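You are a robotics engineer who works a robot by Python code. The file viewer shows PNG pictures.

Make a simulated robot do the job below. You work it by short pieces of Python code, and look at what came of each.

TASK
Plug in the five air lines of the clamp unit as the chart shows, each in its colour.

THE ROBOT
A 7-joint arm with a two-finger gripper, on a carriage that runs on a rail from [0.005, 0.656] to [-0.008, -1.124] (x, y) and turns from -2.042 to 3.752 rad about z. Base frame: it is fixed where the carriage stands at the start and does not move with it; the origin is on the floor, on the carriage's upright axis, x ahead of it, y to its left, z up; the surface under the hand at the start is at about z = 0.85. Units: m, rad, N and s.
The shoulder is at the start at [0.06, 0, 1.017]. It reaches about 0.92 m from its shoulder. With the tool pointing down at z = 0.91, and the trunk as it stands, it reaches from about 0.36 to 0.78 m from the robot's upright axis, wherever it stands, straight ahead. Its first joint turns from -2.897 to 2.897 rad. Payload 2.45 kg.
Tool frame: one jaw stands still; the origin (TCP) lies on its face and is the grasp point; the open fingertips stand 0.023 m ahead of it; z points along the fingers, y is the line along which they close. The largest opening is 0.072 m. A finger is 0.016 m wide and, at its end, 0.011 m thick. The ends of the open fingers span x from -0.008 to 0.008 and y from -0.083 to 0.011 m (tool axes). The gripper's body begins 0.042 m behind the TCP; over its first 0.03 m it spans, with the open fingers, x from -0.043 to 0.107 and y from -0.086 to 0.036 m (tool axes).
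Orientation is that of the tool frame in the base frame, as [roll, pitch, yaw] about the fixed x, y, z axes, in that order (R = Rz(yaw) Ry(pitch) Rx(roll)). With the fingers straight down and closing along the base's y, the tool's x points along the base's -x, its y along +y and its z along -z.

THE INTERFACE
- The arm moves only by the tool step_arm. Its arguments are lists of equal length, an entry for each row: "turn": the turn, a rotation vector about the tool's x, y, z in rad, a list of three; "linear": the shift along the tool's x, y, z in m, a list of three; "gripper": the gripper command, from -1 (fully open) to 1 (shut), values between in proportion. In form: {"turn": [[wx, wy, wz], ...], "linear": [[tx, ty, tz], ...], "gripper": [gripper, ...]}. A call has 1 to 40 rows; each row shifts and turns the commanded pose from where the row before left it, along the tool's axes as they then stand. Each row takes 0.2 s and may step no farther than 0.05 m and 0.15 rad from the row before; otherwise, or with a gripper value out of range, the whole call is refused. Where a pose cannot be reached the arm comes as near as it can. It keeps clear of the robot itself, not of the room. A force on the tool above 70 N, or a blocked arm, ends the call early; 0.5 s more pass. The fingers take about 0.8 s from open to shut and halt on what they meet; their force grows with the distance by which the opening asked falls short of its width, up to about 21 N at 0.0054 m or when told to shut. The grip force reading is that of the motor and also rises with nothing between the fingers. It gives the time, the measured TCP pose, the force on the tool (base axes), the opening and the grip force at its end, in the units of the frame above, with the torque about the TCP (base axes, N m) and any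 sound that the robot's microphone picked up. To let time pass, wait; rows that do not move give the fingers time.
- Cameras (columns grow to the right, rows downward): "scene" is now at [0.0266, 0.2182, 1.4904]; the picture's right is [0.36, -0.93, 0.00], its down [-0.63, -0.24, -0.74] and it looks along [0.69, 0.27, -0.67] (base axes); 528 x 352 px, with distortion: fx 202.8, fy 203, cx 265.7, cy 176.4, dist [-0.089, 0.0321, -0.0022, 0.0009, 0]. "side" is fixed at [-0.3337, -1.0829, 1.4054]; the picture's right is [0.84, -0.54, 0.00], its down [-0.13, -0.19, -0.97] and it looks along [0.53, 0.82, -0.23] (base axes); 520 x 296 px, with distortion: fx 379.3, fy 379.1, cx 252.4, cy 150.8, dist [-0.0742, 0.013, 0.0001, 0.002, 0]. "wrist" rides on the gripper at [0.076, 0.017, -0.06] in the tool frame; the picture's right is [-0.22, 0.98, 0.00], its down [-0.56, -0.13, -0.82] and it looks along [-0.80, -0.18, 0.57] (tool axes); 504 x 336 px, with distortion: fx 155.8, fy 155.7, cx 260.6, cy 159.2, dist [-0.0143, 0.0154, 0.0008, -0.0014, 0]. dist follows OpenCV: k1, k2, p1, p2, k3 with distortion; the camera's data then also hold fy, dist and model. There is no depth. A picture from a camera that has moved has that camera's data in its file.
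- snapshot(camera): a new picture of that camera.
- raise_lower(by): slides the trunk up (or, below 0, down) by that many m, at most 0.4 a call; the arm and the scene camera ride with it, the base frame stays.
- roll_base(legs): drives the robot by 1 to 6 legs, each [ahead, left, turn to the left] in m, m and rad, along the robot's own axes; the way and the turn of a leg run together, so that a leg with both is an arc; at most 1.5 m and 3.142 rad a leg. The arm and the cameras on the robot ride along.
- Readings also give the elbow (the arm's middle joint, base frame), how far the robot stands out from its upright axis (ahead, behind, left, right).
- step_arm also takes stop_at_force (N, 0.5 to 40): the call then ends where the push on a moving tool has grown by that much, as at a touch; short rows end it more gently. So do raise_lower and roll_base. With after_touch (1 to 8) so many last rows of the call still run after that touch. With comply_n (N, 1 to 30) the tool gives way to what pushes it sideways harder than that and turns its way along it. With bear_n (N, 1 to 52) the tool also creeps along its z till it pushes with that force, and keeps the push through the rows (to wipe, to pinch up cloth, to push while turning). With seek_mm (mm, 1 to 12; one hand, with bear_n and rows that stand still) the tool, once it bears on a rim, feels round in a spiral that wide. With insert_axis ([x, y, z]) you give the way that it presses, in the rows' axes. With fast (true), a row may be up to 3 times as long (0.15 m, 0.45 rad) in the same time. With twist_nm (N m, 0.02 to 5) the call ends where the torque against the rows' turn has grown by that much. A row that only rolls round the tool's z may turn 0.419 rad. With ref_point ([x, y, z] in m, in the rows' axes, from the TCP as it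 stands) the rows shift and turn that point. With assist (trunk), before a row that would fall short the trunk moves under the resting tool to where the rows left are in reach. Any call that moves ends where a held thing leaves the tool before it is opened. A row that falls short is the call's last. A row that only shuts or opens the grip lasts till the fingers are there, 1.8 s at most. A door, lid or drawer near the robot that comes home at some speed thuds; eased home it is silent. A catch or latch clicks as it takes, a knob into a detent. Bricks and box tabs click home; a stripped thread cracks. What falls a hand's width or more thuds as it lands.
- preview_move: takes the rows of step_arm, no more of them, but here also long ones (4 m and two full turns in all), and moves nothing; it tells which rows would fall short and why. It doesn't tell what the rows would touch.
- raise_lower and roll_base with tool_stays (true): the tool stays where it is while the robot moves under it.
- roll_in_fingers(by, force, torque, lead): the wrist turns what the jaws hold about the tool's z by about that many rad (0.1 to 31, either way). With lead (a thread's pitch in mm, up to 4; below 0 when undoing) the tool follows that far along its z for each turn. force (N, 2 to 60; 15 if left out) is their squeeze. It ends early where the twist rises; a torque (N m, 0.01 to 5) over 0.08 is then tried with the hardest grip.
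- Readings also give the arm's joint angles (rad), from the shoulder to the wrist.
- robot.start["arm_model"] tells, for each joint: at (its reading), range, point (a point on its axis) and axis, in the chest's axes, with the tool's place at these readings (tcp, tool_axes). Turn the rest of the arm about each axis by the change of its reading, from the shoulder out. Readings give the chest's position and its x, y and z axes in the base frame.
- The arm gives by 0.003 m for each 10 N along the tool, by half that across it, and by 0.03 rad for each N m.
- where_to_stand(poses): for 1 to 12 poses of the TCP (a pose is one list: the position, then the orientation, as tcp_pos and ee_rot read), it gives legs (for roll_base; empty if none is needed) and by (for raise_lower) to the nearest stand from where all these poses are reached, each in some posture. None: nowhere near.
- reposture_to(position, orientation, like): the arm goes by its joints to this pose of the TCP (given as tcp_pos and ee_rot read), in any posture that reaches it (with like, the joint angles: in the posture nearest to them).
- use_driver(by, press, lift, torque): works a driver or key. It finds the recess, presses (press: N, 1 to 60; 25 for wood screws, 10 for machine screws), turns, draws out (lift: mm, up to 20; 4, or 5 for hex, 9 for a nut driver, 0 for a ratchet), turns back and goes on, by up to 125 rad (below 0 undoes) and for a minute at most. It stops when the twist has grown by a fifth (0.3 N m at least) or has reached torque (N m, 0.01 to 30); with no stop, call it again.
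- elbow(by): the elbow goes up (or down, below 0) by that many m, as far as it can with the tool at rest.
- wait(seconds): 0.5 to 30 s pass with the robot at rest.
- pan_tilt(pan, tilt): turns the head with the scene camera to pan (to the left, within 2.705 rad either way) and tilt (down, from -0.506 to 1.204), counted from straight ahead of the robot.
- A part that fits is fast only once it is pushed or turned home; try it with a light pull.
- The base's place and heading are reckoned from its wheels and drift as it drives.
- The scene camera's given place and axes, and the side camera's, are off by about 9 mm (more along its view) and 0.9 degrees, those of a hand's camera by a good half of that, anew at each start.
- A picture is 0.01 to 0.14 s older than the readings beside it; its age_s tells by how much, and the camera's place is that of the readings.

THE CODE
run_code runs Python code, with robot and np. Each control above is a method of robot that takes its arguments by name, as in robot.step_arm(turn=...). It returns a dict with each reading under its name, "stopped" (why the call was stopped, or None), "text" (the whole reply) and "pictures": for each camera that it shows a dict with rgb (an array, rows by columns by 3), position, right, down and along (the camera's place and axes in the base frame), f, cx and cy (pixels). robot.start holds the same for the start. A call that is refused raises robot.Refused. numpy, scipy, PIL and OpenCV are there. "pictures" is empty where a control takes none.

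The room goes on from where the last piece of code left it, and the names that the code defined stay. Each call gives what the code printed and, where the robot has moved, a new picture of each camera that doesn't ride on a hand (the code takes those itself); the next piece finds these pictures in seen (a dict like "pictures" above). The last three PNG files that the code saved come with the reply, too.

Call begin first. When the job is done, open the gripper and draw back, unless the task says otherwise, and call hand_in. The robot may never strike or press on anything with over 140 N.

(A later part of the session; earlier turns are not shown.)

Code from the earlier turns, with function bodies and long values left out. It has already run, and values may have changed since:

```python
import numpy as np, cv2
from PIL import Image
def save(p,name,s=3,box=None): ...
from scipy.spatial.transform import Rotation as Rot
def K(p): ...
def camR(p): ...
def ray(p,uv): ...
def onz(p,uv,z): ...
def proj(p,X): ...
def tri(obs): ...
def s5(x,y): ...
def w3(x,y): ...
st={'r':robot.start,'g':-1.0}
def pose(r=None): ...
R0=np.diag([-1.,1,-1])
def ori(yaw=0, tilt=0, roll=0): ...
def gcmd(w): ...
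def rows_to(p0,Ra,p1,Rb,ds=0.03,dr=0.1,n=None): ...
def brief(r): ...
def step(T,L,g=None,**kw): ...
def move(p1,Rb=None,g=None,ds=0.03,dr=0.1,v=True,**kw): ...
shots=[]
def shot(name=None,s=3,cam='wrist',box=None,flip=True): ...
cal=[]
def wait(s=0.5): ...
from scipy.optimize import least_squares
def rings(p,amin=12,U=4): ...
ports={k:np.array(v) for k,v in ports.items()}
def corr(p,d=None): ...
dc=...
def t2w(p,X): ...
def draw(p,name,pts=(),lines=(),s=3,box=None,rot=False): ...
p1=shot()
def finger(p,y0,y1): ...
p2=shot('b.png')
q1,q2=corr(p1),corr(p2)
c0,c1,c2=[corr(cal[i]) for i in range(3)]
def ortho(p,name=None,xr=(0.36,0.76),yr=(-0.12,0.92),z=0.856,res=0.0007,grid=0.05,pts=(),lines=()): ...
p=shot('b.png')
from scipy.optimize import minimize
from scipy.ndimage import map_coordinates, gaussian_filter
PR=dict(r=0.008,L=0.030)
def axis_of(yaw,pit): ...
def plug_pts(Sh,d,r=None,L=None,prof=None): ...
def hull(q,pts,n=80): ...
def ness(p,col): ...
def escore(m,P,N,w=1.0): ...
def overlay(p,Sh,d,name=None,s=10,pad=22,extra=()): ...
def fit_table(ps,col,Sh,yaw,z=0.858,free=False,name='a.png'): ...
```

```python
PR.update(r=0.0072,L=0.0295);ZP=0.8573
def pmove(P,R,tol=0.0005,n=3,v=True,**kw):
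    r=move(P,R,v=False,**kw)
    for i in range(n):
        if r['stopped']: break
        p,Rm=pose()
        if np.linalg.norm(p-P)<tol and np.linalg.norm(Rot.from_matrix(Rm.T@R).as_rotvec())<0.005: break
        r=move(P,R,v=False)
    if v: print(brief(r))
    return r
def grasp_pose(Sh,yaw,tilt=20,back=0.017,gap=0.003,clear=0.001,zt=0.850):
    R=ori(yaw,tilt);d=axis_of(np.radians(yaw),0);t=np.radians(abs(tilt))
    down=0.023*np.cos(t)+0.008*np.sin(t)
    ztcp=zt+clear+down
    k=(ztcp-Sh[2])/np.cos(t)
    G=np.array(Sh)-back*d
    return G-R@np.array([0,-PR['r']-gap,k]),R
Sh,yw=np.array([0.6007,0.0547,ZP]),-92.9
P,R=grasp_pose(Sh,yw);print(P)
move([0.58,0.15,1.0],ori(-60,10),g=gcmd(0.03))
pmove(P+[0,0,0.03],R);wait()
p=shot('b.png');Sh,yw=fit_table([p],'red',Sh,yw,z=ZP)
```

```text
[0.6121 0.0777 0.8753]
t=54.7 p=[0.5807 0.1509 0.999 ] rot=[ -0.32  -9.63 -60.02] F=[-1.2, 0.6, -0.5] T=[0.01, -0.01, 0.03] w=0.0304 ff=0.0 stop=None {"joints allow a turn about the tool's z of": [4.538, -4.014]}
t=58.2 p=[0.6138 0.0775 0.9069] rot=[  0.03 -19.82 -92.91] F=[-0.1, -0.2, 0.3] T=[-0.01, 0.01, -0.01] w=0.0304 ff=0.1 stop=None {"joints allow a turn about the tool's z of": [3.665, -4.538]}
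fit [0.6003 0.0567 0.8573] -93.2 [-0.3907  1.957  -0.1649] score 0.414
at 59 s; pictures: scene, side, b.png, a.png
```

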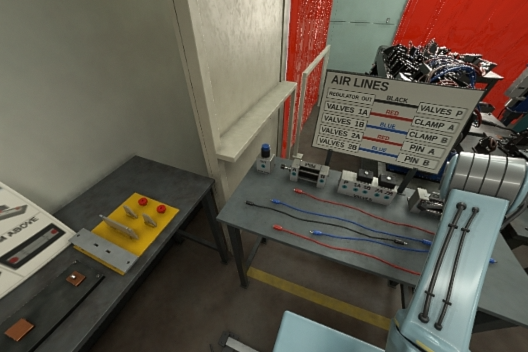

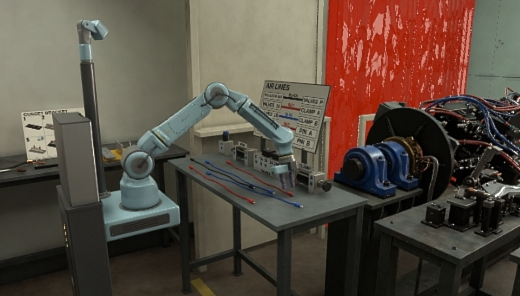

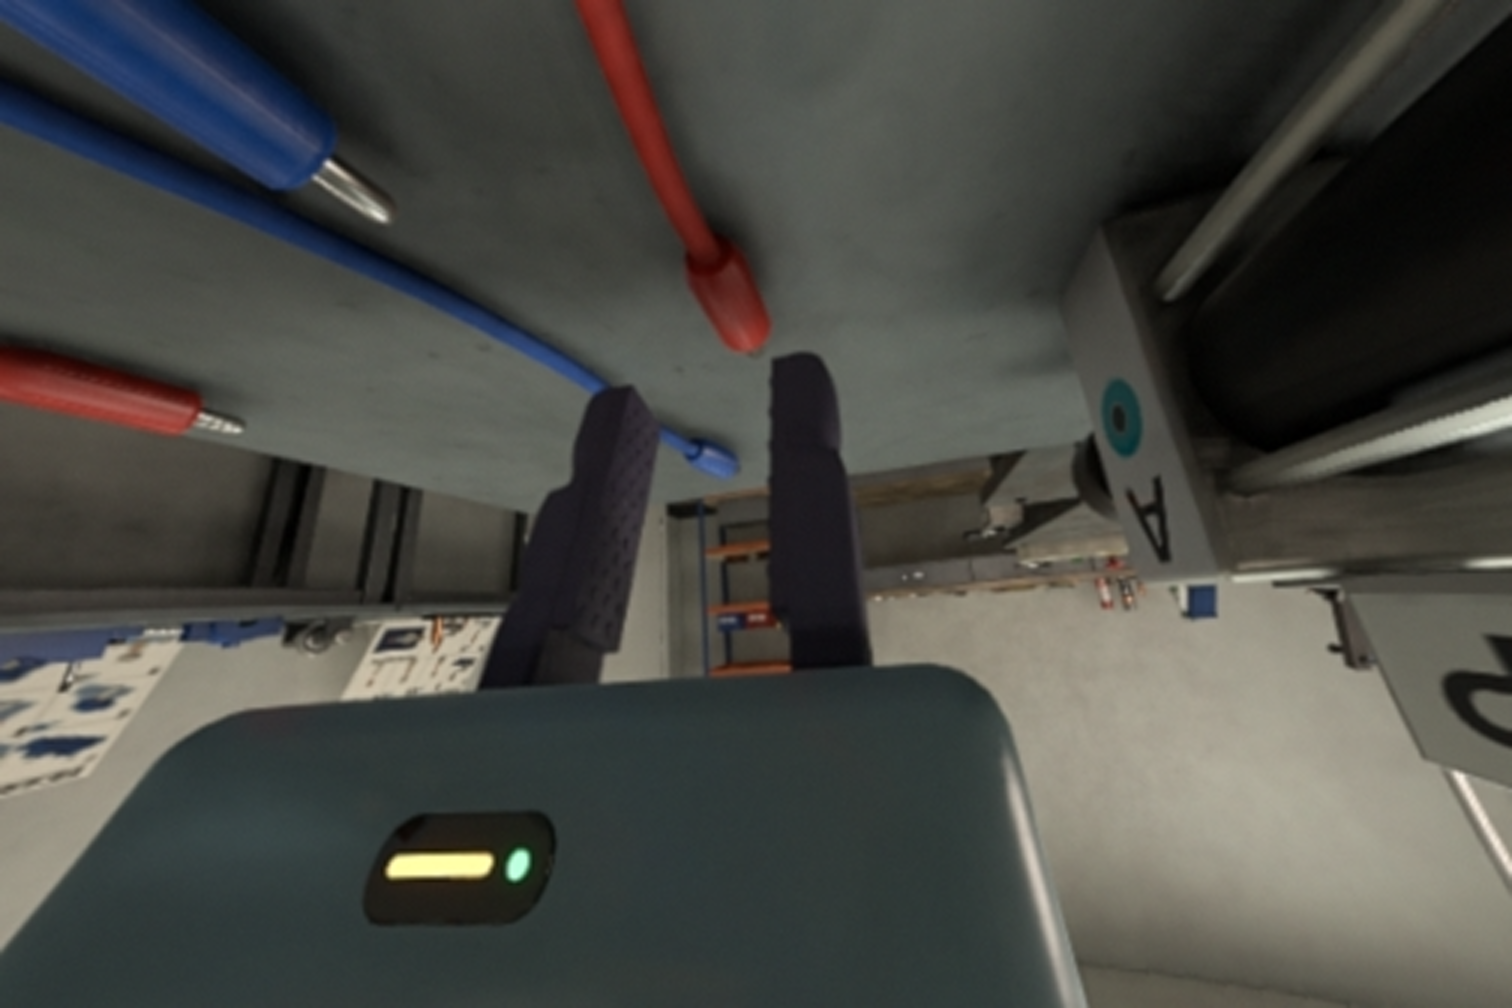

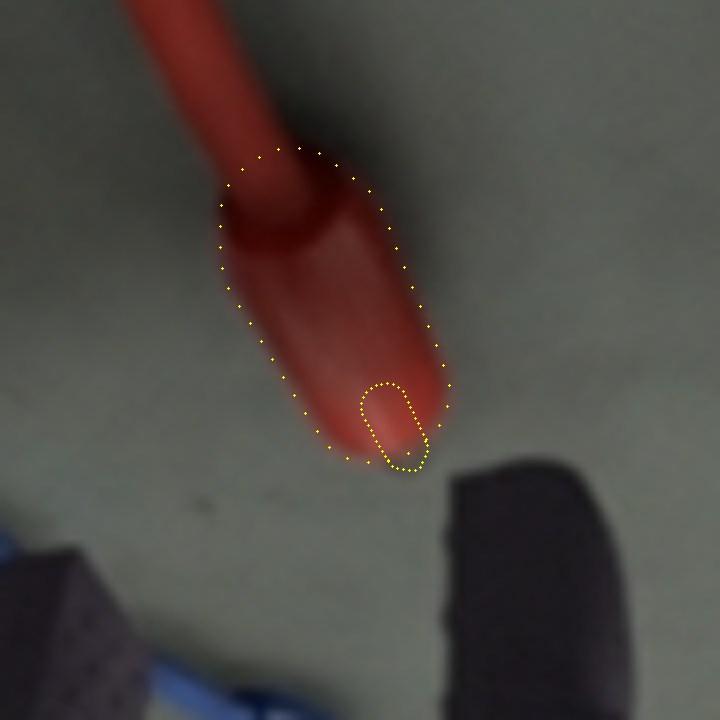

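```python
print(brief(st['r']))
def rel(dw,n=1,g=None,hold=0,**kw):
    p,R=pose();L=[(R.T@np.array(dw,float)/n).tolist()]*n+[[0,0,0]]*hold
    return step([[0,0,0]]*len(L),L,g,**kw)
for dw in ([0,0,0],[0,0,0],[-0.001,0,0],[-0.001,0,0],[-0.001,0,0],[0,0,0],[0.001,0,0],[0.001,0,0],[0,0,-0.001],[0,0,-0.001],[0,0,-0.001],[0,0,0.001],[0,0,0.001],[0,0.001,0],[0,0.001,0],[0,-0.001,0],[0,-0.001,0]):
    a=rel(dw);pa=pose()[0];b=wait(0.5);print(dw,a['t'],pa,pose()[0],b['ee_rot'])
```

```text
t=58.7 p=[0.6138 0.0775 0.9068] rot=[  0.03 -19.82 -92.91] F=[-1.1, -0.5, 0.1] T=[-0.03, -0.01, 0.0] w=0.0304 ff=0.0 stop=None {'mean force': [-0.4, 0.05, 0.12]}
[0, 0, 0] 58.9 [0.6138 0.0775 0.9068] [0.6138 0.0775 0.9068] [3.141, 0.346, 1.52]
[0, 0, 0] 59.7 [0.6138 0.0775 0.9068] [0.6138 0.0775 0.9068] [3.141, 0.346, 1.52]
[-0.001, 0, 0] 60.7 [0.6113 0.0772 0.9045] [0.6113 0.0772 0.9045] [3.141, 0.346, 1.52]
[-0.001, 0, 0] 61.7 [0.6114 0.0792 0.9044] [0.6114 0.0791 0.9045] [3.141, 0.346, 1.52]
[-0.001, 0, 0] 62.8 [0.609  0.0796 0.9051] [0.6091 0.0795 0.9052] [3.141, 0.346, 1.52]
[0, 0, 0] 63.6 [0.6091 0.0795 0.9052] [0.6091 0.0795 0.9052] [3.141, 0.346, 1.52]
[0.001, 0, 0] 64.6 [0.6103 0.079  0.9043] [0.6101 0.079  0.9042] [3.141, 0.346, 1.52]
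[0.001, 0, 0] 65.4 [0.61   0.0791 0.9042] [0.61   0.079  0.9042] [3.141, 0.346, 1.52]
[0, 0, -0.001] 66.4 [0.6112 0.0778 0.9038] [0.6111 0.0779 0.9038] [3.141, 0.346, 1.52]
[0, 0, -0.001] 67.4 [0.6109 0.0778 0.9041] [0.6109 0.0777 0.9041] [3.141, 0.346, 1.52]
[0, 0, -0.001] 68.2 [0.611  0.0777 0.9041] [0.611  0.0777 0.9041] [3.141, 0.346, 1.52]
[0, 0, 0.001] 69.2 [0.6129 0.0787 0.9037] [0.6128 0.0788 0.9036] [3.141, 0.346, 1.52]
[0, 0, 0.001] 70.2 [0.6113 0.0782 0.9037] [0.6112 0.0782 0.9039] [3.141, 0.346, 1.52]
[0, 0.001, 0] 71.0 [0.6112 0.0782 0.9039] [0.6112 0.0782 0.9039] [3.141, 0.346, 1.52]
[0, 0.001, 0] 72.1 [0.6124 0.0798 0.9041] [0.6124 0.0797 0.9041] [3.141, 0.346, 1.52]
[0, -0.001, 0] 73.1 [0.612  0.0799 0.9052] [0.6121 0.0801 0.9053] [3.141, 0.346, 1.52]
[0, -0.001, 0] 73.9 [0.612  0.0776 0.9045] [0.612  0.0777 0.9044] [3.141, 0.346, 1.52]
at 74 s; pictures: scene, side
```

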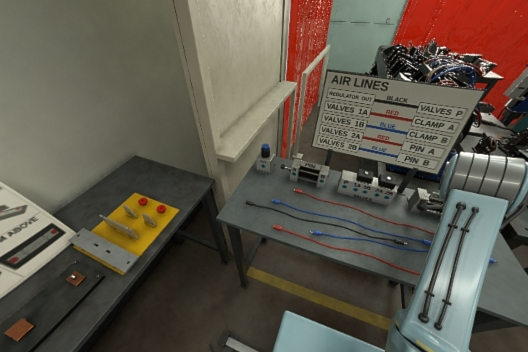

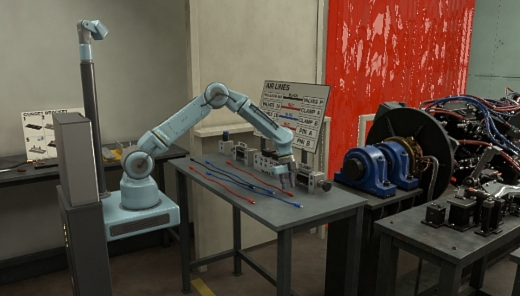

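```python
def H(p,R):
    M=np.eye(4);M[:3,:3]=R;M[:3,3]=p;return M
def Hv(x): return H(x[:3],Rot.from_rotvec(x[3:6]).as_matrix())
def vH(M): return np.r_[M[:3,3],Rot.from_matrix(M[:3,:3]).as_rotvec()]
inv=np.linalg.inv
tg=[([0.56,0.43,1.02],(0,0,0)),([0.62,0.36,0.96],(0,0,0)),([0.62,0.44,0.95],(0,10,0)),([0.62,0.47,0.97],(-35,0,0)),([0.60,0.50,0.96],(-60,10,0)),([0.60,0.36,0.97],(35,0,0)),([0.60,0.33,0.96],(60,10,0)),([0.60,0.40,0.98],(0,-20,0)),([0.62,0.38,0.98],(0,25,0)),([0.61,0.38,0.97],(0,0,25)),([0.61,0.42,0.99],(0,0,-25)),([0.65,0.42,0.925],(0,5,0)),([0.65,0.35,0.925],(0,5,0)),([0.62,0.58,0.95],(10,5,0)),([0.62,0.2,0.95],(-10,5,0)),([0.60,0.07,0.93],(0,0,0)),([0.61,0.05,0.93],(-90,0,0))]
views=cal+[p1,p2]
Ms=[H(p['tcp'],p['R']) for p in views];Ts=[H(P_,ori(*O)) for P_,O in tg]
Cs=[Ts[0]]
for k in range(1,len(views)): Cs.append(Cs[-1]@inv(Ms[k-1])@Ts[k])
for k in range(len(views)): print(k,'meas-target',np.round(1000*(Ms[k][:3,3]-Ts[k][:3,3]),1),np.round(1000*vH(Ms[k]@inv(Ts[k]))[3:],1),'meas-chain',np.round(1000*(Ms[k][:3,3]-Cs[k][:3,3]),1),np.round(1000*vH(Ms[k]@inv(Cs[k]))[3:],1))
mount=[vH(inv(Ms[k])@H(p['position'],camR(p))) for k,p in enumerate(views)]
print(np.mean(mount,0),np.std(mount,0))
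```

```text
0 meas-target [-0.8 -0.1 -0.4] [-0.6  0.  -1.6] meas-chain [-0.8 -0.1 -0.4] [-0.6  0.  -1.6]
1 meas-target [ 0.5 -0.6  0.4] [ 0.6 -0.  -1.6] meas-chain [-0.4 -0.8  0. ] [ 0.   0.  -3.2]
2 meas-target [-1.   0.9 -0.2] [ 4.5 -1.5  5.4] meas-chain [-1.2  0.1 -0.2] [ 4.5 -1.4  2.2]
3 meas-target [ 1.   0.1 -0.5] [-5.2 -1.2  0.3] meas-chain [-0.2  0.1 -0.5] [-0.7 -2.7  2.5]
4 meas-target [-0.6  1.3  0.2] [ 1.9  1.8 -2.5] meas-chain [-0.9  1.3 -0.4] [ 1.2 -0.9 -0. ]
5 meas-target [ 0.4 -0.8  0.2] [-1.6  1.3 -2.3] meas-chain [-0.5  0.5 -0.4] [-0.4  0.4 -2.3]
6 meas-target [-0.3  0.5  0.6] [-0.5 -3.8 -1.2] meas-chain [-0.9  1.   0.2] [-0.9 -3.4 -3.5]
7 meas-target [ 0.2 -0.9 -0.4] [0.5 1.9 9.4] meas-chain [-0.5  0.1 -0.2] [-0.4 -1.5  5.9]
8 meas-target [ 0.1 -0.4 -0.8] [-2.3  3.3 -8.7] meas-chain [-0.3 -0.2 -1. ] [-2.7  1.9 -2.8]
9 meas-target [-0.5 -0.1  0.1] [4.3 0.  1.6] meas-chain [-0.8 -0.3 -0.9] [ 1.5  1.9 -1.2]
10 meas-target [ 2.4 -0.9 -0.4] [ 3.7 -3.  -1.6] meas-chain [ 1.7 -1.2 -1.2] [ 5.3 -1.1 -2.8]
11 meas-target [-1.6  0.5  0.7] [-8.6 -1.7 -2.3] meas-chain [ 0.2 -0.5 -0.5] [-3.3 -2.8 -5.1]
12 meas-target [-1.2 -1.  -0.2] [2.6 2.3 7.8] meas-chain [-1.4 -1.5 -0.4] [-0.7 -0.6  2.7]
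13 meas-target [2.2 0.9 1.4] [ 4.3  2.  -6.5] meas-chain [ 0.2 -0.6  0.8] [ 3.6  1.4 -3.9]
14 meas-target [1.5 0.9 1.8] [-0.9 -1.6  5.9] meas-chain [0.2 0.3 1.2] [ 2.7 -0.2  2. ]
15 meas-target [ 0.   0.1 -1.8] [-3.6  1.   0.6] meas-chain [ 0.5  0.4 -0.9] [-0.9  0.9  2.6]
16 meas-target [-0.5 -1.9  0.1] [-3.   1.6  0.2] meas-chain [ 0.  -1.5 -0.8] [-3.9  2.4  2.8]
[ 0.0762  0.0163 -0.0594 -0.682  -0.8508  1.6351] [0.0009 0.0007 0.0007 0.0017 0.0013 0.0011]
at 74 s; pictures: none, as the robot has not moved
```

```python
def camH(p):
    U_,_,Vt=np.linalg.svd(camR(p));return H(p['position'],U_@Vt)
m2=np.array([vH(inv(Cs[k])@camH(p)) for k,p in enumerate(views)]);print(m2.mean(0),m2.std(0))
MN=Hv(np.mean(mount,0))
def withcam(p,Hc):
    q=dict(p);q['position']=Hc[:3,3];q['right'],q['down'],q['along']=Hc[:3,:3].T;return q
det=[rings(p) for p in views]
ports['reg']=onz(corr(cal[13]),(487.5,135.6),0.894);ports['pA']=np.array([0.695,0.677,0.894])
obs=[]
for i,p in enumerate(views):
    q=corr(p)
    for k,X in ports.items():
        if ((X-q['position'])@q['along'])<0.03: continue
        uv=proj(q,X)[0]
        c=[d for d in det[i] if d['res']<0.04 and np.linalg.norm(d['uv']-uv)<5]
        if len(c)==1: obs.append((i,k,c[0]['uv']))
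names=[k for k in ports if sum(o[1]==k for o in obs)>=2];obs=[o for o in obs if o[1] in names]
def f(x):
    D=Hv(x[6:12]);Hm=MN@Hv(x[:6])
    qs=[withcam(p,Ts[0]@D@inv(Ts[0])@Cs[k]@Hm) for k,p in enumerate(views)]
    e=[(proj(qs[i],x[12+3*names.index(k):15+3*names.index(k)])[0]-uv)/0.25 for i,k,uv in obs]
    e+=[vH(inv(Ms[k])@Ts[0]@D@inv(Ts[0])@Cs[k])/np.r_[[0.00075]*3,[0.0025]*3] for k in range(len(views))]
    return np.concatenate(e)
s=least_squares(f,np.concatenate([dc,np.zeros(6)]+[ports[k] for k in names]),loss='soft_l1',f_scale=2,x_scale=0.01)
E=s.fun[:2*len(obs)].reshape(-1,2)*0.25;print(len(obs),np.sqrt(np.mean(E**2)),s.x[:12])
print(np.sqrt(np.diag(inv(s.jac.T@s.jac)))[:12])
for j,k in enumerate(names): print(k,s.x[12+3*j:15+3*j])
for i in range(len(views)): print(i,np.round(E[[o[0]==i for o in obs]],1).tolist())
```

```text
[ 0.0764  0.0162 -0.059  -0.6824 -0.8512  1.6354] [0.0008 0.0011 0.0007 0.0025 0.003  0.0029]
67 0.7496725412402572 [ 0.0009  0.0001  0.0064  0.0073  0.0008  0.0142  0.0003 -0.0002  0.0003 -0.0003 -0.0003  0.0002]
[0.0003 0.0004 0.0002 0.0013 0.0008 0.0007 0.0002 0.0002 0.0002 0.0006 0.0006 0.0007]
cA [0.6939 0.0346 0.8909]
cB [0.6915 0.1633 0.8945]
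2B [0.6923 0.2864 0.8943]
2A [0.6929 0.3246 0.8943]
1B [0.6934 0.3727 0.8949]
1A [0.6919 0.4108 0.8961]
P [0.6921 0.4566 0.8966]
pB [0.6932 0.5537 0.8966]
pA [0.6964 0.6798 0.8951]
0 [[-0.4, 0.0], [-0.2, 0.2], [-0.0, 0.3], [-0.1, 0.4], [0.2, 0.2], [0.0, 0.1]]
1 [[0.2, 0.6], [0.4, 0.5], [0.3, 0.7], [0.5, 0.9], [-0.5, 1.1]]
2 [[2.2, -0.2], [0.6, -0.1], [1.9, -0.1]]
3 [[1.1, 0.2], [0.2, 0.1], [0.3, -0.2]]
4 [[0.1, 0.1], [0.2, 0.5], [0.2, 0.6]]
5 [[0.3, 0.1], [0.4, 0.2], [0.2, 0.6], [1.0, 0.7]]
6 [[-0.0, 0.0], [0.1, 0.5], [-0.0, 0.7], [0.9, 1.0]]
7 [[0.4, 0.9], [0.5, 0.7], [0.5, -0.2], [1.0, -1.0]]
8 [[-0.5, -0.4], [-0.7, 0.4], [-0.7, -0.0], [-0.3, -0.1], [0.0, -0.1], [-0.1, -0.5], [0.3, -0.4], [0.3, -0.7]]
9 [[-0.4, -0.8], [-0.2, -0.8], [0.1, -0.5], [0.3, -0.7], [0.7, -0.8]]
10 [[0.1, -0.2], [0.1, 0.0], [-0.8, 0.2], [-1.0, 0.2], [-2.2, 0.4]]
11 [[0.1, 0.0], [-1.1, -0.4], [-3.1, -0.6]]
12 [[-0.1, 0.7], [-1.9, -0.1], [-2.2, -0.2], [-2.2, -0.5], [-2.2, -0.8]]
13 [[-0.1, -1.4], [-0.1, -0.4], [-0.5, -0.0], [-0.0, -0.1]]
14 [[1.6, 0.1], [-0.0, 0.0], [-0.1, 0.1]]
15 [[0.0, -1.3]]
16 [[0.2, 0.1]]
at 74 s; pictures: none, as the robot has not moved
```

```python
def tshift(a,b,box):
    A=cv2.cvtColor(a['rgb'],cv2.COLOR_RGB2GRAY).astype(np.float32);A=ness(a,'red').astype(np.float32);B=ness(b,'red').astype(np.float32)
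    T=A[box[1]:box[3],box[0]:box[2]];Wm=np.array([[1,0,box[0]],[0,1,box[1]]],np.float32)
    res=cv2.matchTemplate(B,T,cv2.TM_CCOEFF_NORMED);_,_,_,ml=cv2.minMaxLoc(res);Wm[:,2]=ml
    _,Wm=cv2.findTransformECC(T,B,Wm,cv2.MOTION_TRANSLATION,(3,100,1e-6),None,1)
    return Wm[:,2]-box[:2]
ref=shot();cum=np.zeros(3);X=Sh-0.015*axis_of(np.radians(yw),0);uv0=proj(corr(ref),X)[0]
box=np.array([uv0[0]-20,uv0[1]-22,uv0[0]+16,uv0[1]+20]).astype(int)
for dw in ([0.002,0,0],[-0.002,0,0],[-0.002,0,0],[0.002,0,0],[0,0,0.002],[0,0,-0.002],[0.001,0,0],[-0.001,0,0],[0.0005,0,0],[-0.0005,0,0],[0,0,0.01],[0,0,-0.01]):
    rel(dw);wait(0.5);p=shot();cum+=dw
    sh=tshift(ref,p,box);q=corr(ref)
    print(np.round(cum*1000,1),'seen',np.round(sh,2),'cmd',np.round(proj(q,X-cum)[0]-uv0,2),'reading',np.round(proj(q,X-(p['tcp']-ref['tcp']))[0]-uv0,2),'cam',np.round(proj(corr(p),X)[0]-uv0,2))
```

```text
[2. 0. 0.] seen [-2.15  0.34] cmd [-2.55  0.65] reading [-2.75  0.46] cam [-2.46  1.19]
[0. 0. 0.] seen [ 0.8  -0.22] cmd [0. 0.] reading [1.51 0.79] cam [-0.37 -0.3 ]
[-2.  0.  0.] seen [ 3.84 -0.96] cmd [ 2.57 -0.66] reading [5.45 0.45] cam [ 3.29 -1.35]
[0. 0. 0.] seen [ 0.72 -0.18] cmd [0. 0.] reading [2.46 2.45] cam [-0.72  0.55]
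[0. 0. 2.] seen [ 0.58 -2.67] cmd [-0.16 -2.31] reading [ 1.07 -1.81] cam [-0.1  -1.63]
[0. 0. 0.] seen [0.75 0.79] cmd [0. 0.] reading [0.42 2.31] cam [-1.11  0.81]
[1. 0. 0.] seen [-1.21  0.76] cmd [-1.28  0.33] reading [-1.21 -1.04] cam [-0.83  2.96]
[0. 0. 0.] seen [0.73 0.72] cmd [0. 0.] reading [1.05 2.14] cam [-2.23  1.1 ]
[0.5 0.  0. ] seen [-0.37  1.25] cmd [-0.64  0.16] reading [0.45 0.92] cam [-2.1   3.04]
[0. 0. 0.] seen [0.71 0.75] cmd [0. 0.] reading [0.3  1.14] cam [-1.1   3.17]
[ 0.  0. 10.] seen [  1.11 -11.86] cmd [ -0.8  -11.34] reading [ 2.04 -9.73] cam [ -0.83 -11.24]
[0. 0. 0.] seen [0.36 0.17] cmd [0. 0.] reading [2.23 1.25] cam [-2.03  0.39]
at 87 s; pictures: scene, side
```

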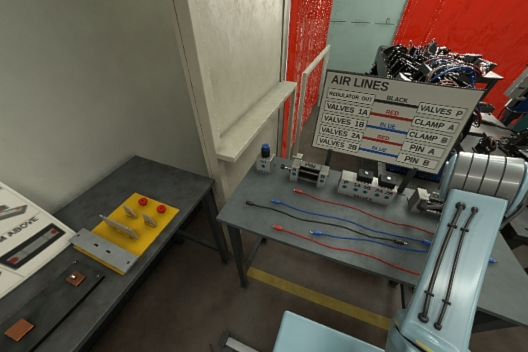

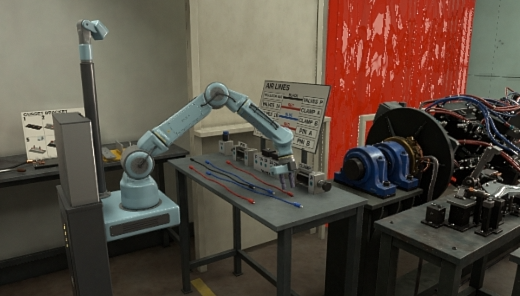

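```python
nv=len(views)
def f(x):
    Hm=MN@Hv(x[:6]);V=[Ms[k]@Hv(x[6+6*k:12+6*k]) for k in range(nv)];o=6+6*nv
    qs=[withcam(p,V[k]@Hm) for k,p in enumerate(views)]
    e=[(proj(qs[i],x[o+3*names.index(k):o+3+3*names.index(k)])[0]-uv)/0.15 for i,k,uv in obs]
    for k in range(nv):
        e.append(vH(inv(Ms[k])@V[k])/np.r_[[0.0006]*3,[0.0012]*3])
        e.append(vH(inv(camH(views[k]))@V[k]@MN)/np.r_[[0.0006]*3,[0.0012]*3])
        e.append(vH(inv(Cs[k])@V[k])[:3]/0.0008)
    return np.concatenate(e)
s=least_squares(f,np.concatenate([dc,np.zeros(6*nv)]+[ports[k] for k in names]),loss='soft_l1',f_scale=2,x_scale=0.01,max_nfev=25)
E=s.fun[:2*len(obs)].reshape(-1,2)*0.15;print(len(obs),np.sqrt(np.mean(E**2)),s.x[:6])
print(np.sqrt(np.diag(inv(s.jac.T@s.jac)))[:6])
o=6+6*nv
for j,k in enumerate(names): ports[k]=s.x[o+3*j:o+3+3*j].copy();print(k,ports[k])
print(ports['reg'])
dc=s.x[:6].copy();HM=MN@Hv(dc);print(HM)
print(np.std(s.x[6:o].reshape(-1,6),0))
```

```text
67 0.08028241324307119 [ 0.0019 -0.0011  0.0068  0.0021 -0.0001  0.0112]
[0.0003 0.0005 0.0004 0.0014 0.0012 0.0009]
cA [0.6915 0.0381 0.8942]
cB [0.6912 0.1638 0.8948]
2B [0.6924 0.2874 0.8947]
2A [0.6926 0.3255 0.8948]
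1B [0.693  0.3734 0.8949]
1A [0.693  0.4114 0.8952]
P [0.6932 0.4573 0.8954]
pB [0.694  0.5544 0.8955]
pA [0.6955 0.6789 0.8954]
[0.6992 0.8305 0.894 ]
[[-0.224  -0.5593 -0.7982  0.071 ]
 [ 0.9746 -0.1362 -0.178   0.0171]
 [-0.0092 -0.8177  0.5755 -0.0546]
 [ 0.      0.      0.      1.    ]]
[0.0007 0.0004 0.0006 0.0007 0.0006 0.0007]
at 87 s; pictures: none, as the robot has not moved
```

```python
st['est']=np.array(st['r']['tcp_pos']);st['var']=0.0006**2;st['last']=np.array(st['r']['tcp_pos']);st['lastc']=np.zeros(3)
def upd(z,v=0.00065**2):
    if np.linalg.norm(z-st['est'])>0.0035: st['est']=z.copy();st['var']=v;return
    k=st['var']/(st['var']+v);st['est']=st['est']+k*(z-st['est']);st['var']*=(1-k)
def pose(r=None):
    if r is not None: return np.array(r['tcp_pos']),Rot.from_euler('xyz',r['ee_rot']).as_matrix()
    return st['est'].copy(),Rot.from_euler('xyz',st['r']['ee_rot']).as_matrix()
def reset(r):
    st['r']=r;st['est']=np.array(r['tcp_pos']);st['var']=0.00065**2;st['last']=st['est'].copy();return r
def step(T,L,g=None,**kw):
    if g is not None: st['g']=g
    p0,Rc=pose();p=p0.copy();ang=0
    for t_,l_ in zip(T,L): p=p+Rc@np.array(l_);Rc=Rc@Rot.from_rotvec(t_).as_matrix();ang+=np.linalg.norm(t_)
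    r=robot.step_arm(turn=T,linear=L,gripper=[st['g']]*len(T),**kw)
    if r['stopped'] or 'bear_n' in kw or 'comply_n' in kw or np.linalg.norm(r['wrist_force'])>3: return reset(r)
    st['r']=r;d=np.linalg.norm(p-p0);st['est']=p
    if d>0 or ang>0: st['var']+=0.0002**2+min(0.0007,0.006*d+0.001*ang)**2
    z=np.array(r['tcp_pos'])
    if np.linalg.norm(z-st['last'])>0.0003: upd(z);st['last']=z
    return r
def shot(name=None,s=3,cam='wrist',box=None):
    p=dict(robot.snapshot(camera=cam)['pictures'][cam]);p['cam']=cam;p['id']=len(shots)
    if cam=='wrist':
        z=(camH(p)@inv(MN))[:3,3]
        if np.linalg.norm(z-st['lastc'])>0.0003: upd(z);st['lastc']=z
    p['tcp'],p['R']=pose()
    if cam=='wrist':
        Rc=(camH(p)@inv(MN))[:3,:3];p['R']=Rot.from_matrix([p['R'],Rc]).mean().as_matrix()
        p['Hc']=H(p['tcp'],p['R'])@HM
    shots.append(p)
    if name: save(p,name,s,box)
    return p
def corr(p):
    return withcam(p,p['Hc'] if 'Hc' in p else camH(p)@Hv(dc))
def brief(r):
    p,R=pose(r)
    s=f"t={r['t']} p={p} est={st['est']} rot={np.round(np.degrees(Rot.from_matrix(R@R0.T).as_euler('xyz')),2)} F={r['wrist_force']} T={r['ft_torque']} w={r['width']} ff={r['finger_force']} stop={r['stopped']}"
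    ex={k:v for k,v in r.items() if k not in robot.start and k not in('pictures',"joints allow a turn about the tool's z of")}
    return s+(' '+str(ex) if ex else '')
p=shot();Sh,yw=fit_table([p1,p2,p],'red',Sh,yw,z=0.858,free=True,name=None)
P,R=grasp_pose(Sh,yw);print(P)
move(P+[0,0,0.006],R);wait();p=shot()
r=rel([0,0,-0.010],n=10,stop_at_force=3);print(r['text'])
p=shot('b.png');fit_table([p],'red',Sh,yw,z=Sh[2])
```

```text
fit [0.6017 0.0552 0.8586] -93.2 [ 1.3959 -1.4461 -0.0096  0.5927 -0.7527 -0.7849] score 0.476
[0.6132 0.0777 0.8753]
t=87.5 p=[0.6119 0.077  0.8806] est=[0.6127 0.0774 0.8811] rot=[ -0.09 -20.4  -92.97] F=[-0.2, 0.8, 0.6] T=[0.0, -0.01, 0.0] w=0.0304 ff=0.1 stop=None
t: 90.6
tcp_pos: [0.6136, 0.0771, 0.8746]
ee_rot: [-3.14, 0.356, 1.519]
wrist_force: [0.3, 0.5, -0.7]
ft_torque: [0.04, 0.02, -0.02]
width: 0.0304
finger_force: 0.0
joint angles: [0.127, 0.908, -0.375, 1.485, -0.281, 0.789, 1.121]
elbow: [0.399, 0.2876, 1.2406]
joints allow a turn about the tool's z of: [3.491, -4.538]
trunk travel left (down, up): [-0.5, 0.09]
robot x, y, heading: [0.0016, 0.3433, -0.002]
stands out: [0.677, 0.228, 0.523, 1.679]
chest position: [0.0027, 0.3443, 1.0176]
chest axes: [[1.0, -0.0016, 0.0], [0.0016, 1.0, 0.0], [0.0, 0.0, 1.0]]
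head pan, tilt: [0.37, 0.738]
stopped in row 10: the force on the tool changed by as much as was asked; the commanded pose now lies on the row's line, as far along as the tool got
fit [0.6023 0.0575 0.8586] -96.0 [ 0.6219  2.2747 -1.3948] score 0.289
at 91 s; pictures: scene, side, b.png, a.png
```

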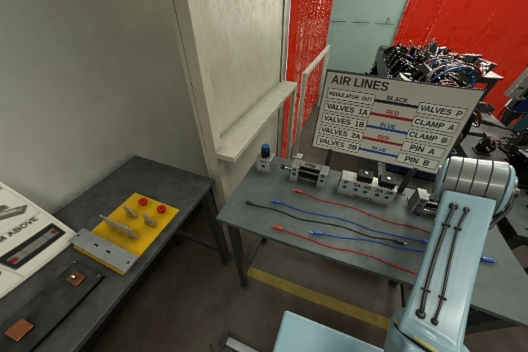

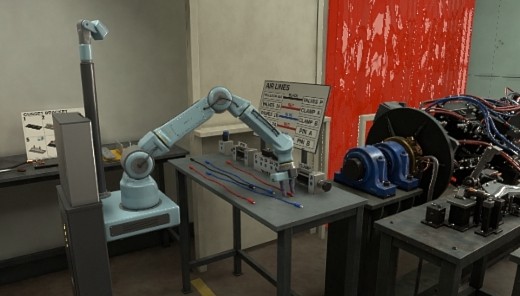

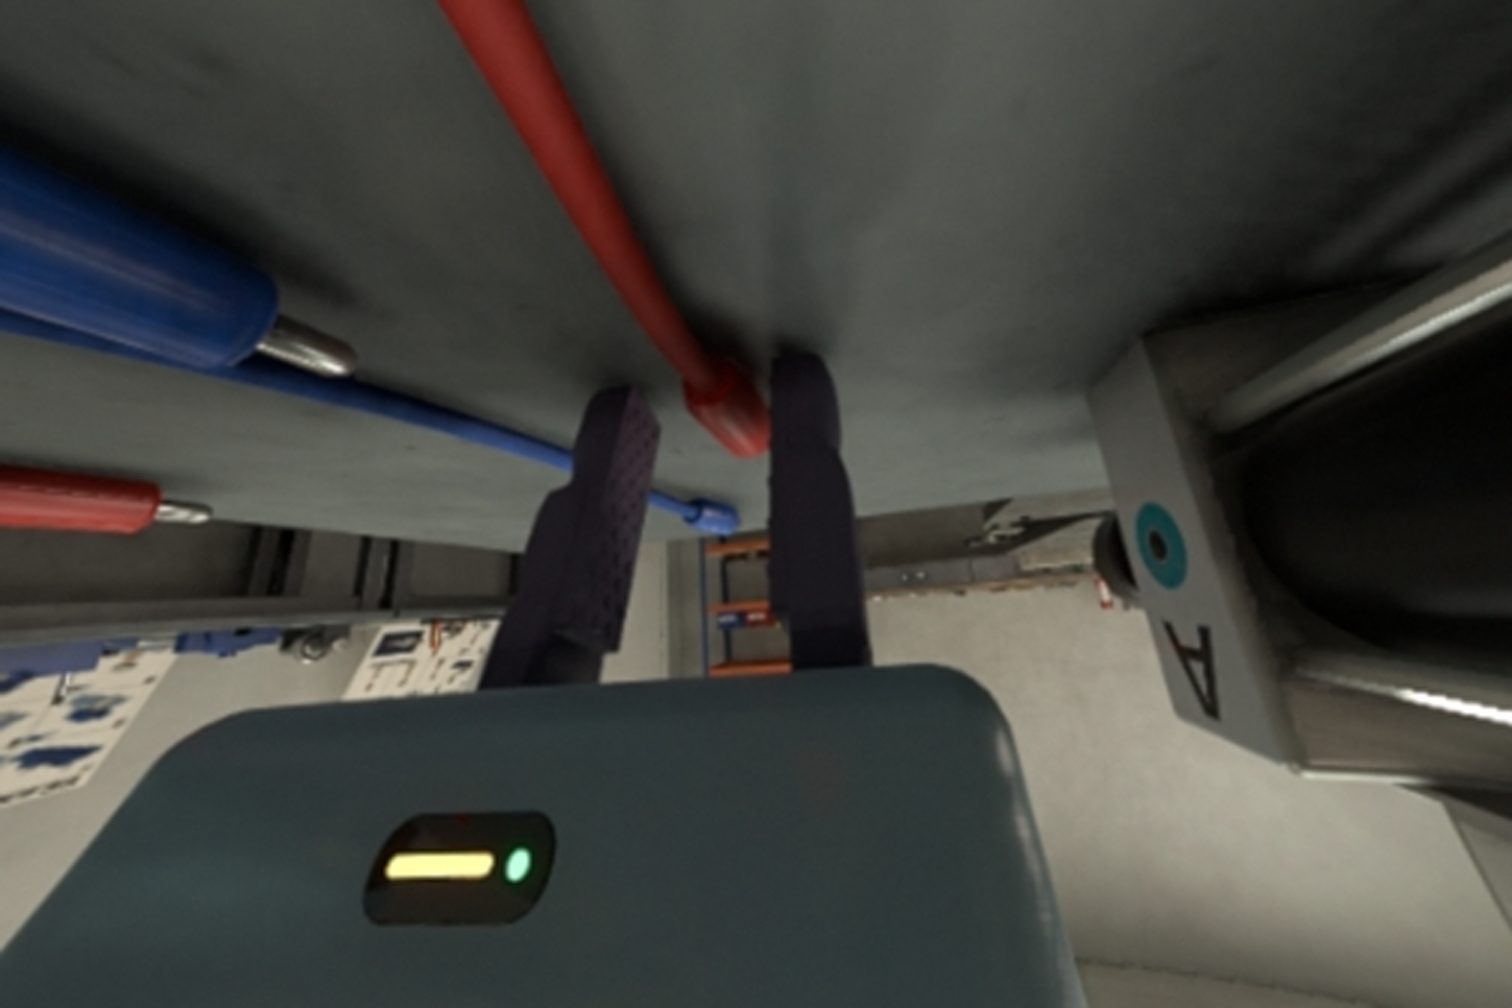

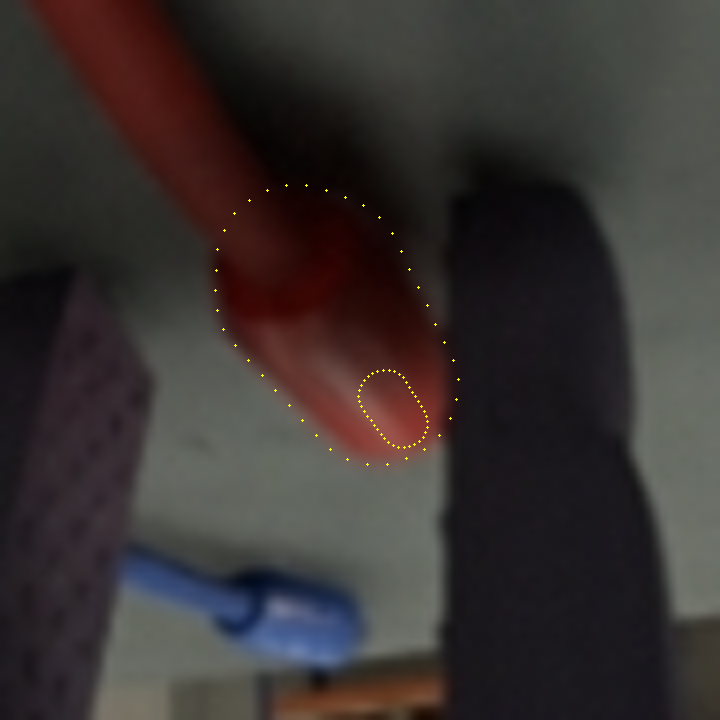

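```python
def grip(g1,n=6,hold=2):
    gs=list(np.linspace(st['g'],g1,n+1)[1:])+[g1]*hold
    r=robot.step_arm(turn=[[0,0,0]]*len(gs),linear=[[0,0,0]]*len(gs),gripper=[float(g) for g in gs]);st['g']=g1;st['r']=r;return r
_,R=pose()
rel(R@[0,-0.0025,0]+[0,0,0.0005])
print(brief(grip(gcmd(0.012),4,1)));print(brief(grip(1,2,2)))
pa=shot()
print(brief(rel([0,0,0.05],n=5)));wait()
pb=shot('b.png')
Gp,GR=pa['tcp'],pa['R']
St=GR.T@(Sh-Gp);print(St,GR.T@axis_of(np.radians(yw),0))
bx=(205,95,295,185)
Image.fromarray(np.hstack([draw(pa,None,s=8,box=bx),draw(pb,None,s=8,box=bx)])).save('a.png')
```

```text
t=93.6 p=[0.6096 0.078  0.8764] est=[0.6109 0.0772 0.8752] rot=[ -0.09 -20.4  -92.97] F=[0.2, -0.3, 0.4] T=[0.03, -0.01, 0.0] w=0.0142 ff=7.6 stop=None {'mean force': [0.11, 0.11, -0.03]}
t=94.8 p=[0.6096 0.0779 0.8764] est=[0.6109 0.0772 0.8752] rot=[ -0.09 -20.4  -92.97] F=[-0.2, 0.6, 0.2] T=[0.02, -0.03, 0.02] w=0.0135 ff=20.9 stop=None {'mean force': [-0.19, -0.15, 0.21]}
t=96.3 p=[0.6109 0.0789 0.9254] est=[0.6109 0.0779 0.925 ] rot=[ -0.15 -20.51 -92.8 ] F=[0.3, 0.0, -0.4] T=[-0.01, -0.03, 0.01] w=0.0135 ff=20.5 stop=None
[-0.0154 -0.008   0.023 ] [-0.9373 -0.0053  0.3485]
at 97 s; pictures: scene, side, b.png, a.png
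```

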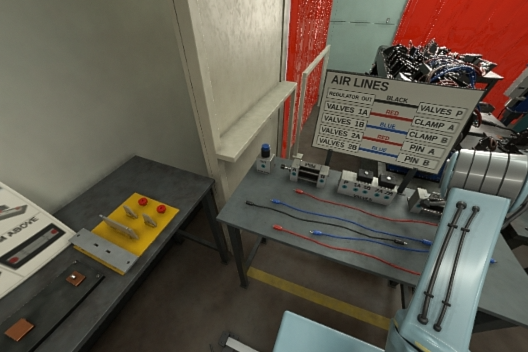

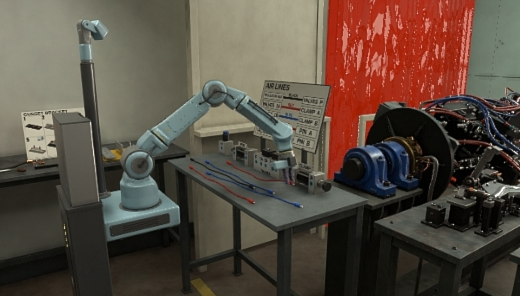

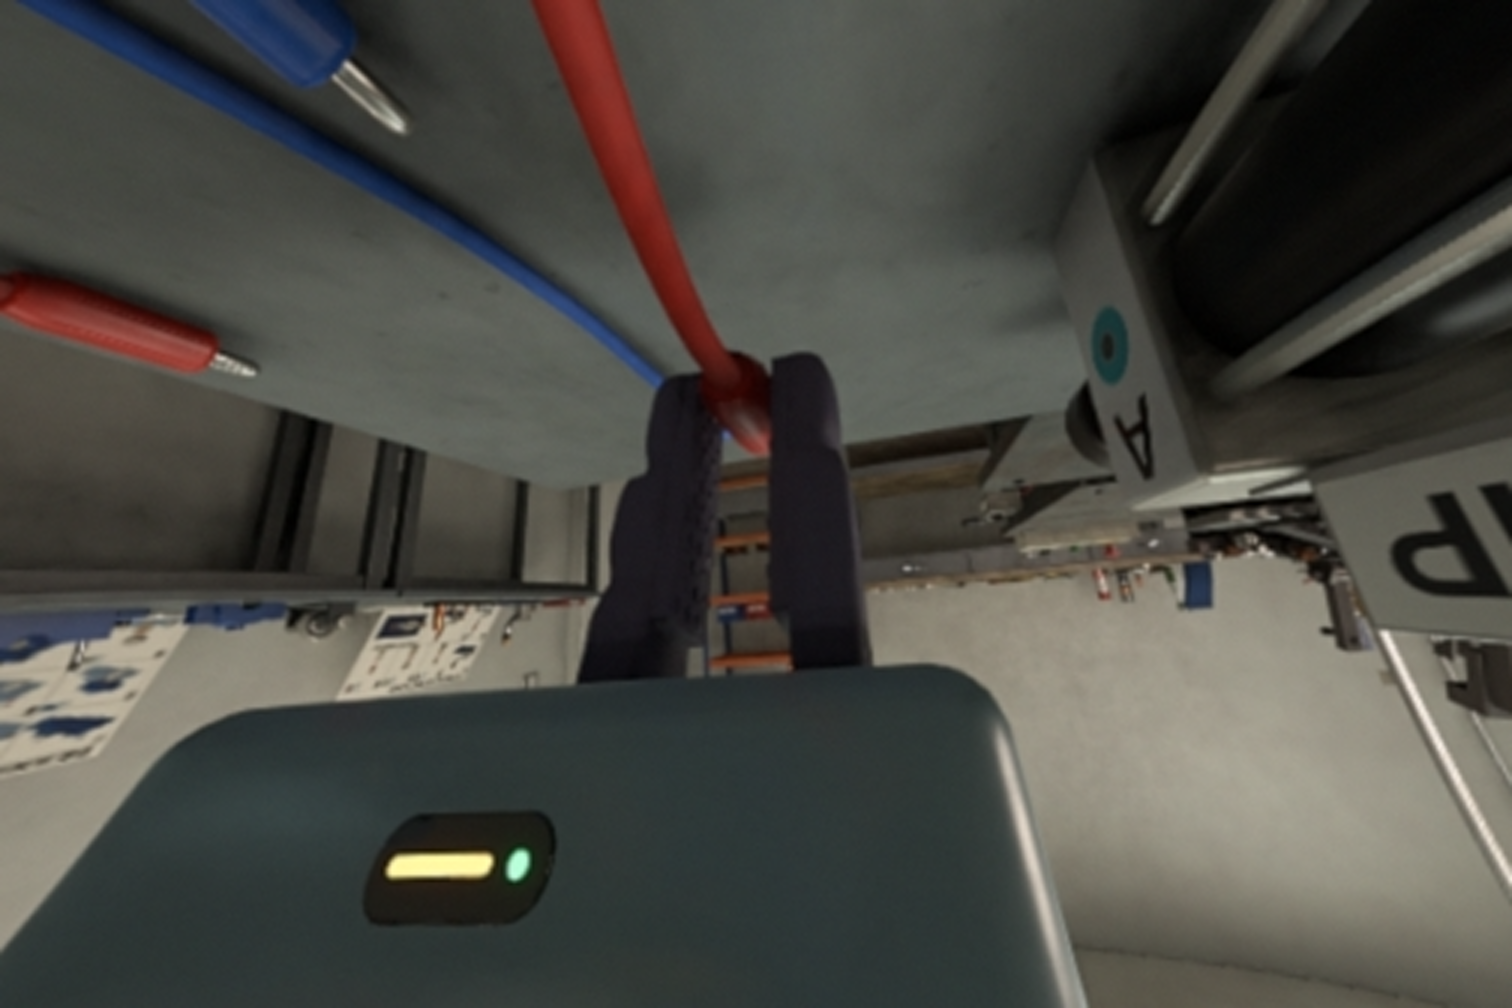

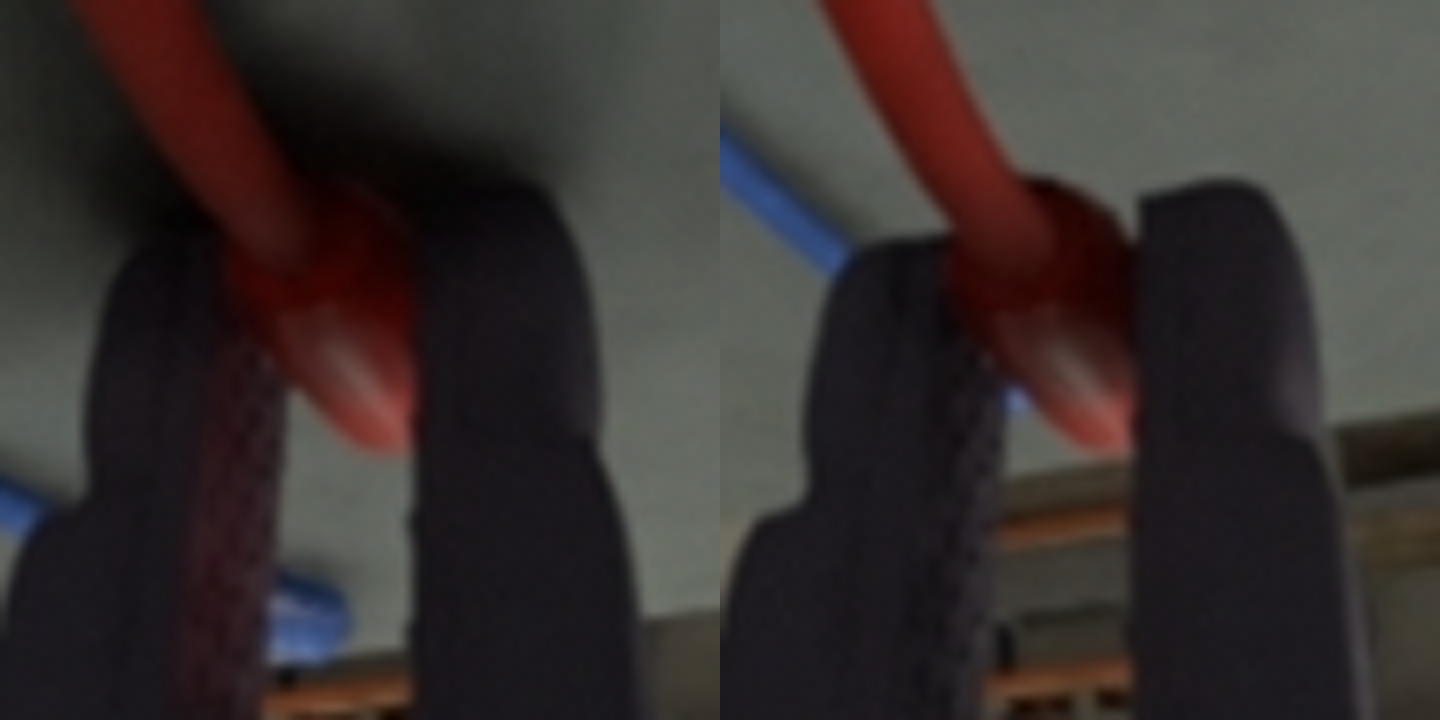

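```python
def fit_hand(p,col,St,pit,name='a.png',sx=0.001,sz=0.0012,sp=3):
    # St: shoulder in tool frame; pit: angle (deg) of plug axis from -x towards +z
    q=corr(p);m=ness(p,col);y=-st['r']['width']/2
    def un(x):
        a=np.radians(pit+x[2]);d=np.array([-np.cos(a),0,np.sin(a)]);a0=np.radians(pit);d0=np.array([-np.cos(a0),0,np.sin(a0)]);n0=np.array([np.sin(a0),0,np.cos(a0)])
        G=np.array([St[0],y,St[2]])-0.016*d0+x[0]*1e-3*d0+x[1]*1e-3*n0
        return G+0.016*d,d
    def c(x,w):
        S_,d=un(x);P,N=hull(q,plug_pts(t2w(p,S_)[0],p['R']@d),120)
        ok=P[:,0]<254.5
        g=lambda Q:map_coordinates(m,[Q[:,1],Q[:,0]],order=1,mode='nearest')
        v=np.clip(g(P-w*N)-g(P+w*N),-0.6,0.6)
        return -np.sum(v*ok)/max(ok.sum(),1)+0.004*((x[0]*1e-3/sx)**2+(x[1]*1e-3/sz)**2+(x[2]/sp)**2)
    x=np.zeros(3)
    for w,z_ in((1.5,1),(0.8,0.5)):
        x=minimize(c,x,args=(w,),method='Nelder-Mead',options=dict(initial_simplex=np.vstack([x,x+z_*np.eye(3)]),xatol=0.02,fatol=1e-5)).x
    S_,d=un(x);print('hand fit',S_,'pit',round(pit+x[2],1),x,round(-c(x,0.8),3))
    if name:
        S0,d0=un(np.zeros(3))
        Image.fromarray(np.hstack([overlay(p,t2w(p,a_)[0],p['R']@b_,s=8) for a_,b_ in((S0,d0),(S_,d))])).save(name)
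    return S_,pit+x[2]
St0=np.array([-0.0154,-0.00675,0.0235])
St,pit=fit_hand(pb,'red',St0,20.4)
FY=-0.35
def ins_pose(port,St,pit,stand):
    R=ori(FY,pit);return np.array(port)-stand*axis_of(np.radians(FY),0)-R@St,R
P,R=ins_pose(ports['2A'],St0,20.4,0.05);print(P)
move([0.60,0.12,0.95],ori(-60,20.4),ds=0.015,dr=0.07)
move([0.60,0.25,0.94],ori(0,20.4),ds=0.015,dr=0.07)
move(P,R,ds=0.015);wait()
p=shot('b.png')
```

```text
hand fit [-0.0149 -0.0067  0.0236] pit 20.5 [-0.4218  0.253   0.1275] 0.228
[0.62   0.3326 0.9115]
t=98.9 p=[0.5994 0.1191 0.9512] est=[0.5996 0.1195 0.9507] rot=[ -0.03 -20.45 -60.08] F=[0.3, 0.7, 0.1] T=[-0.02, -0.02, 0.01] w=0.0135 ff=20.5 stop=None
t=102.3 p=[0.6016 0.2507 0.9393] est=[0.601  0.2505 0.9395] rot=[ -0.03 -20.45  -0.26] F=[-0.4, 0.4, -0.7] T=[-0.04, -0.03, -0.03] w=0.0135 ff=20.8 stop=None
t=103.9 p=[0.6184 0.3329 0.9127] est=[0.6191 0.3328 0.9122] rot=[ -0.03 -20.45  -0.38] F=[-0.3, -0.3, -0.3] T=[-0.06, -0.01, -0.04] w=0.0135 ff=21.2 stop=None
at 104 s; pictures: scene, side, a.png, b.png
```

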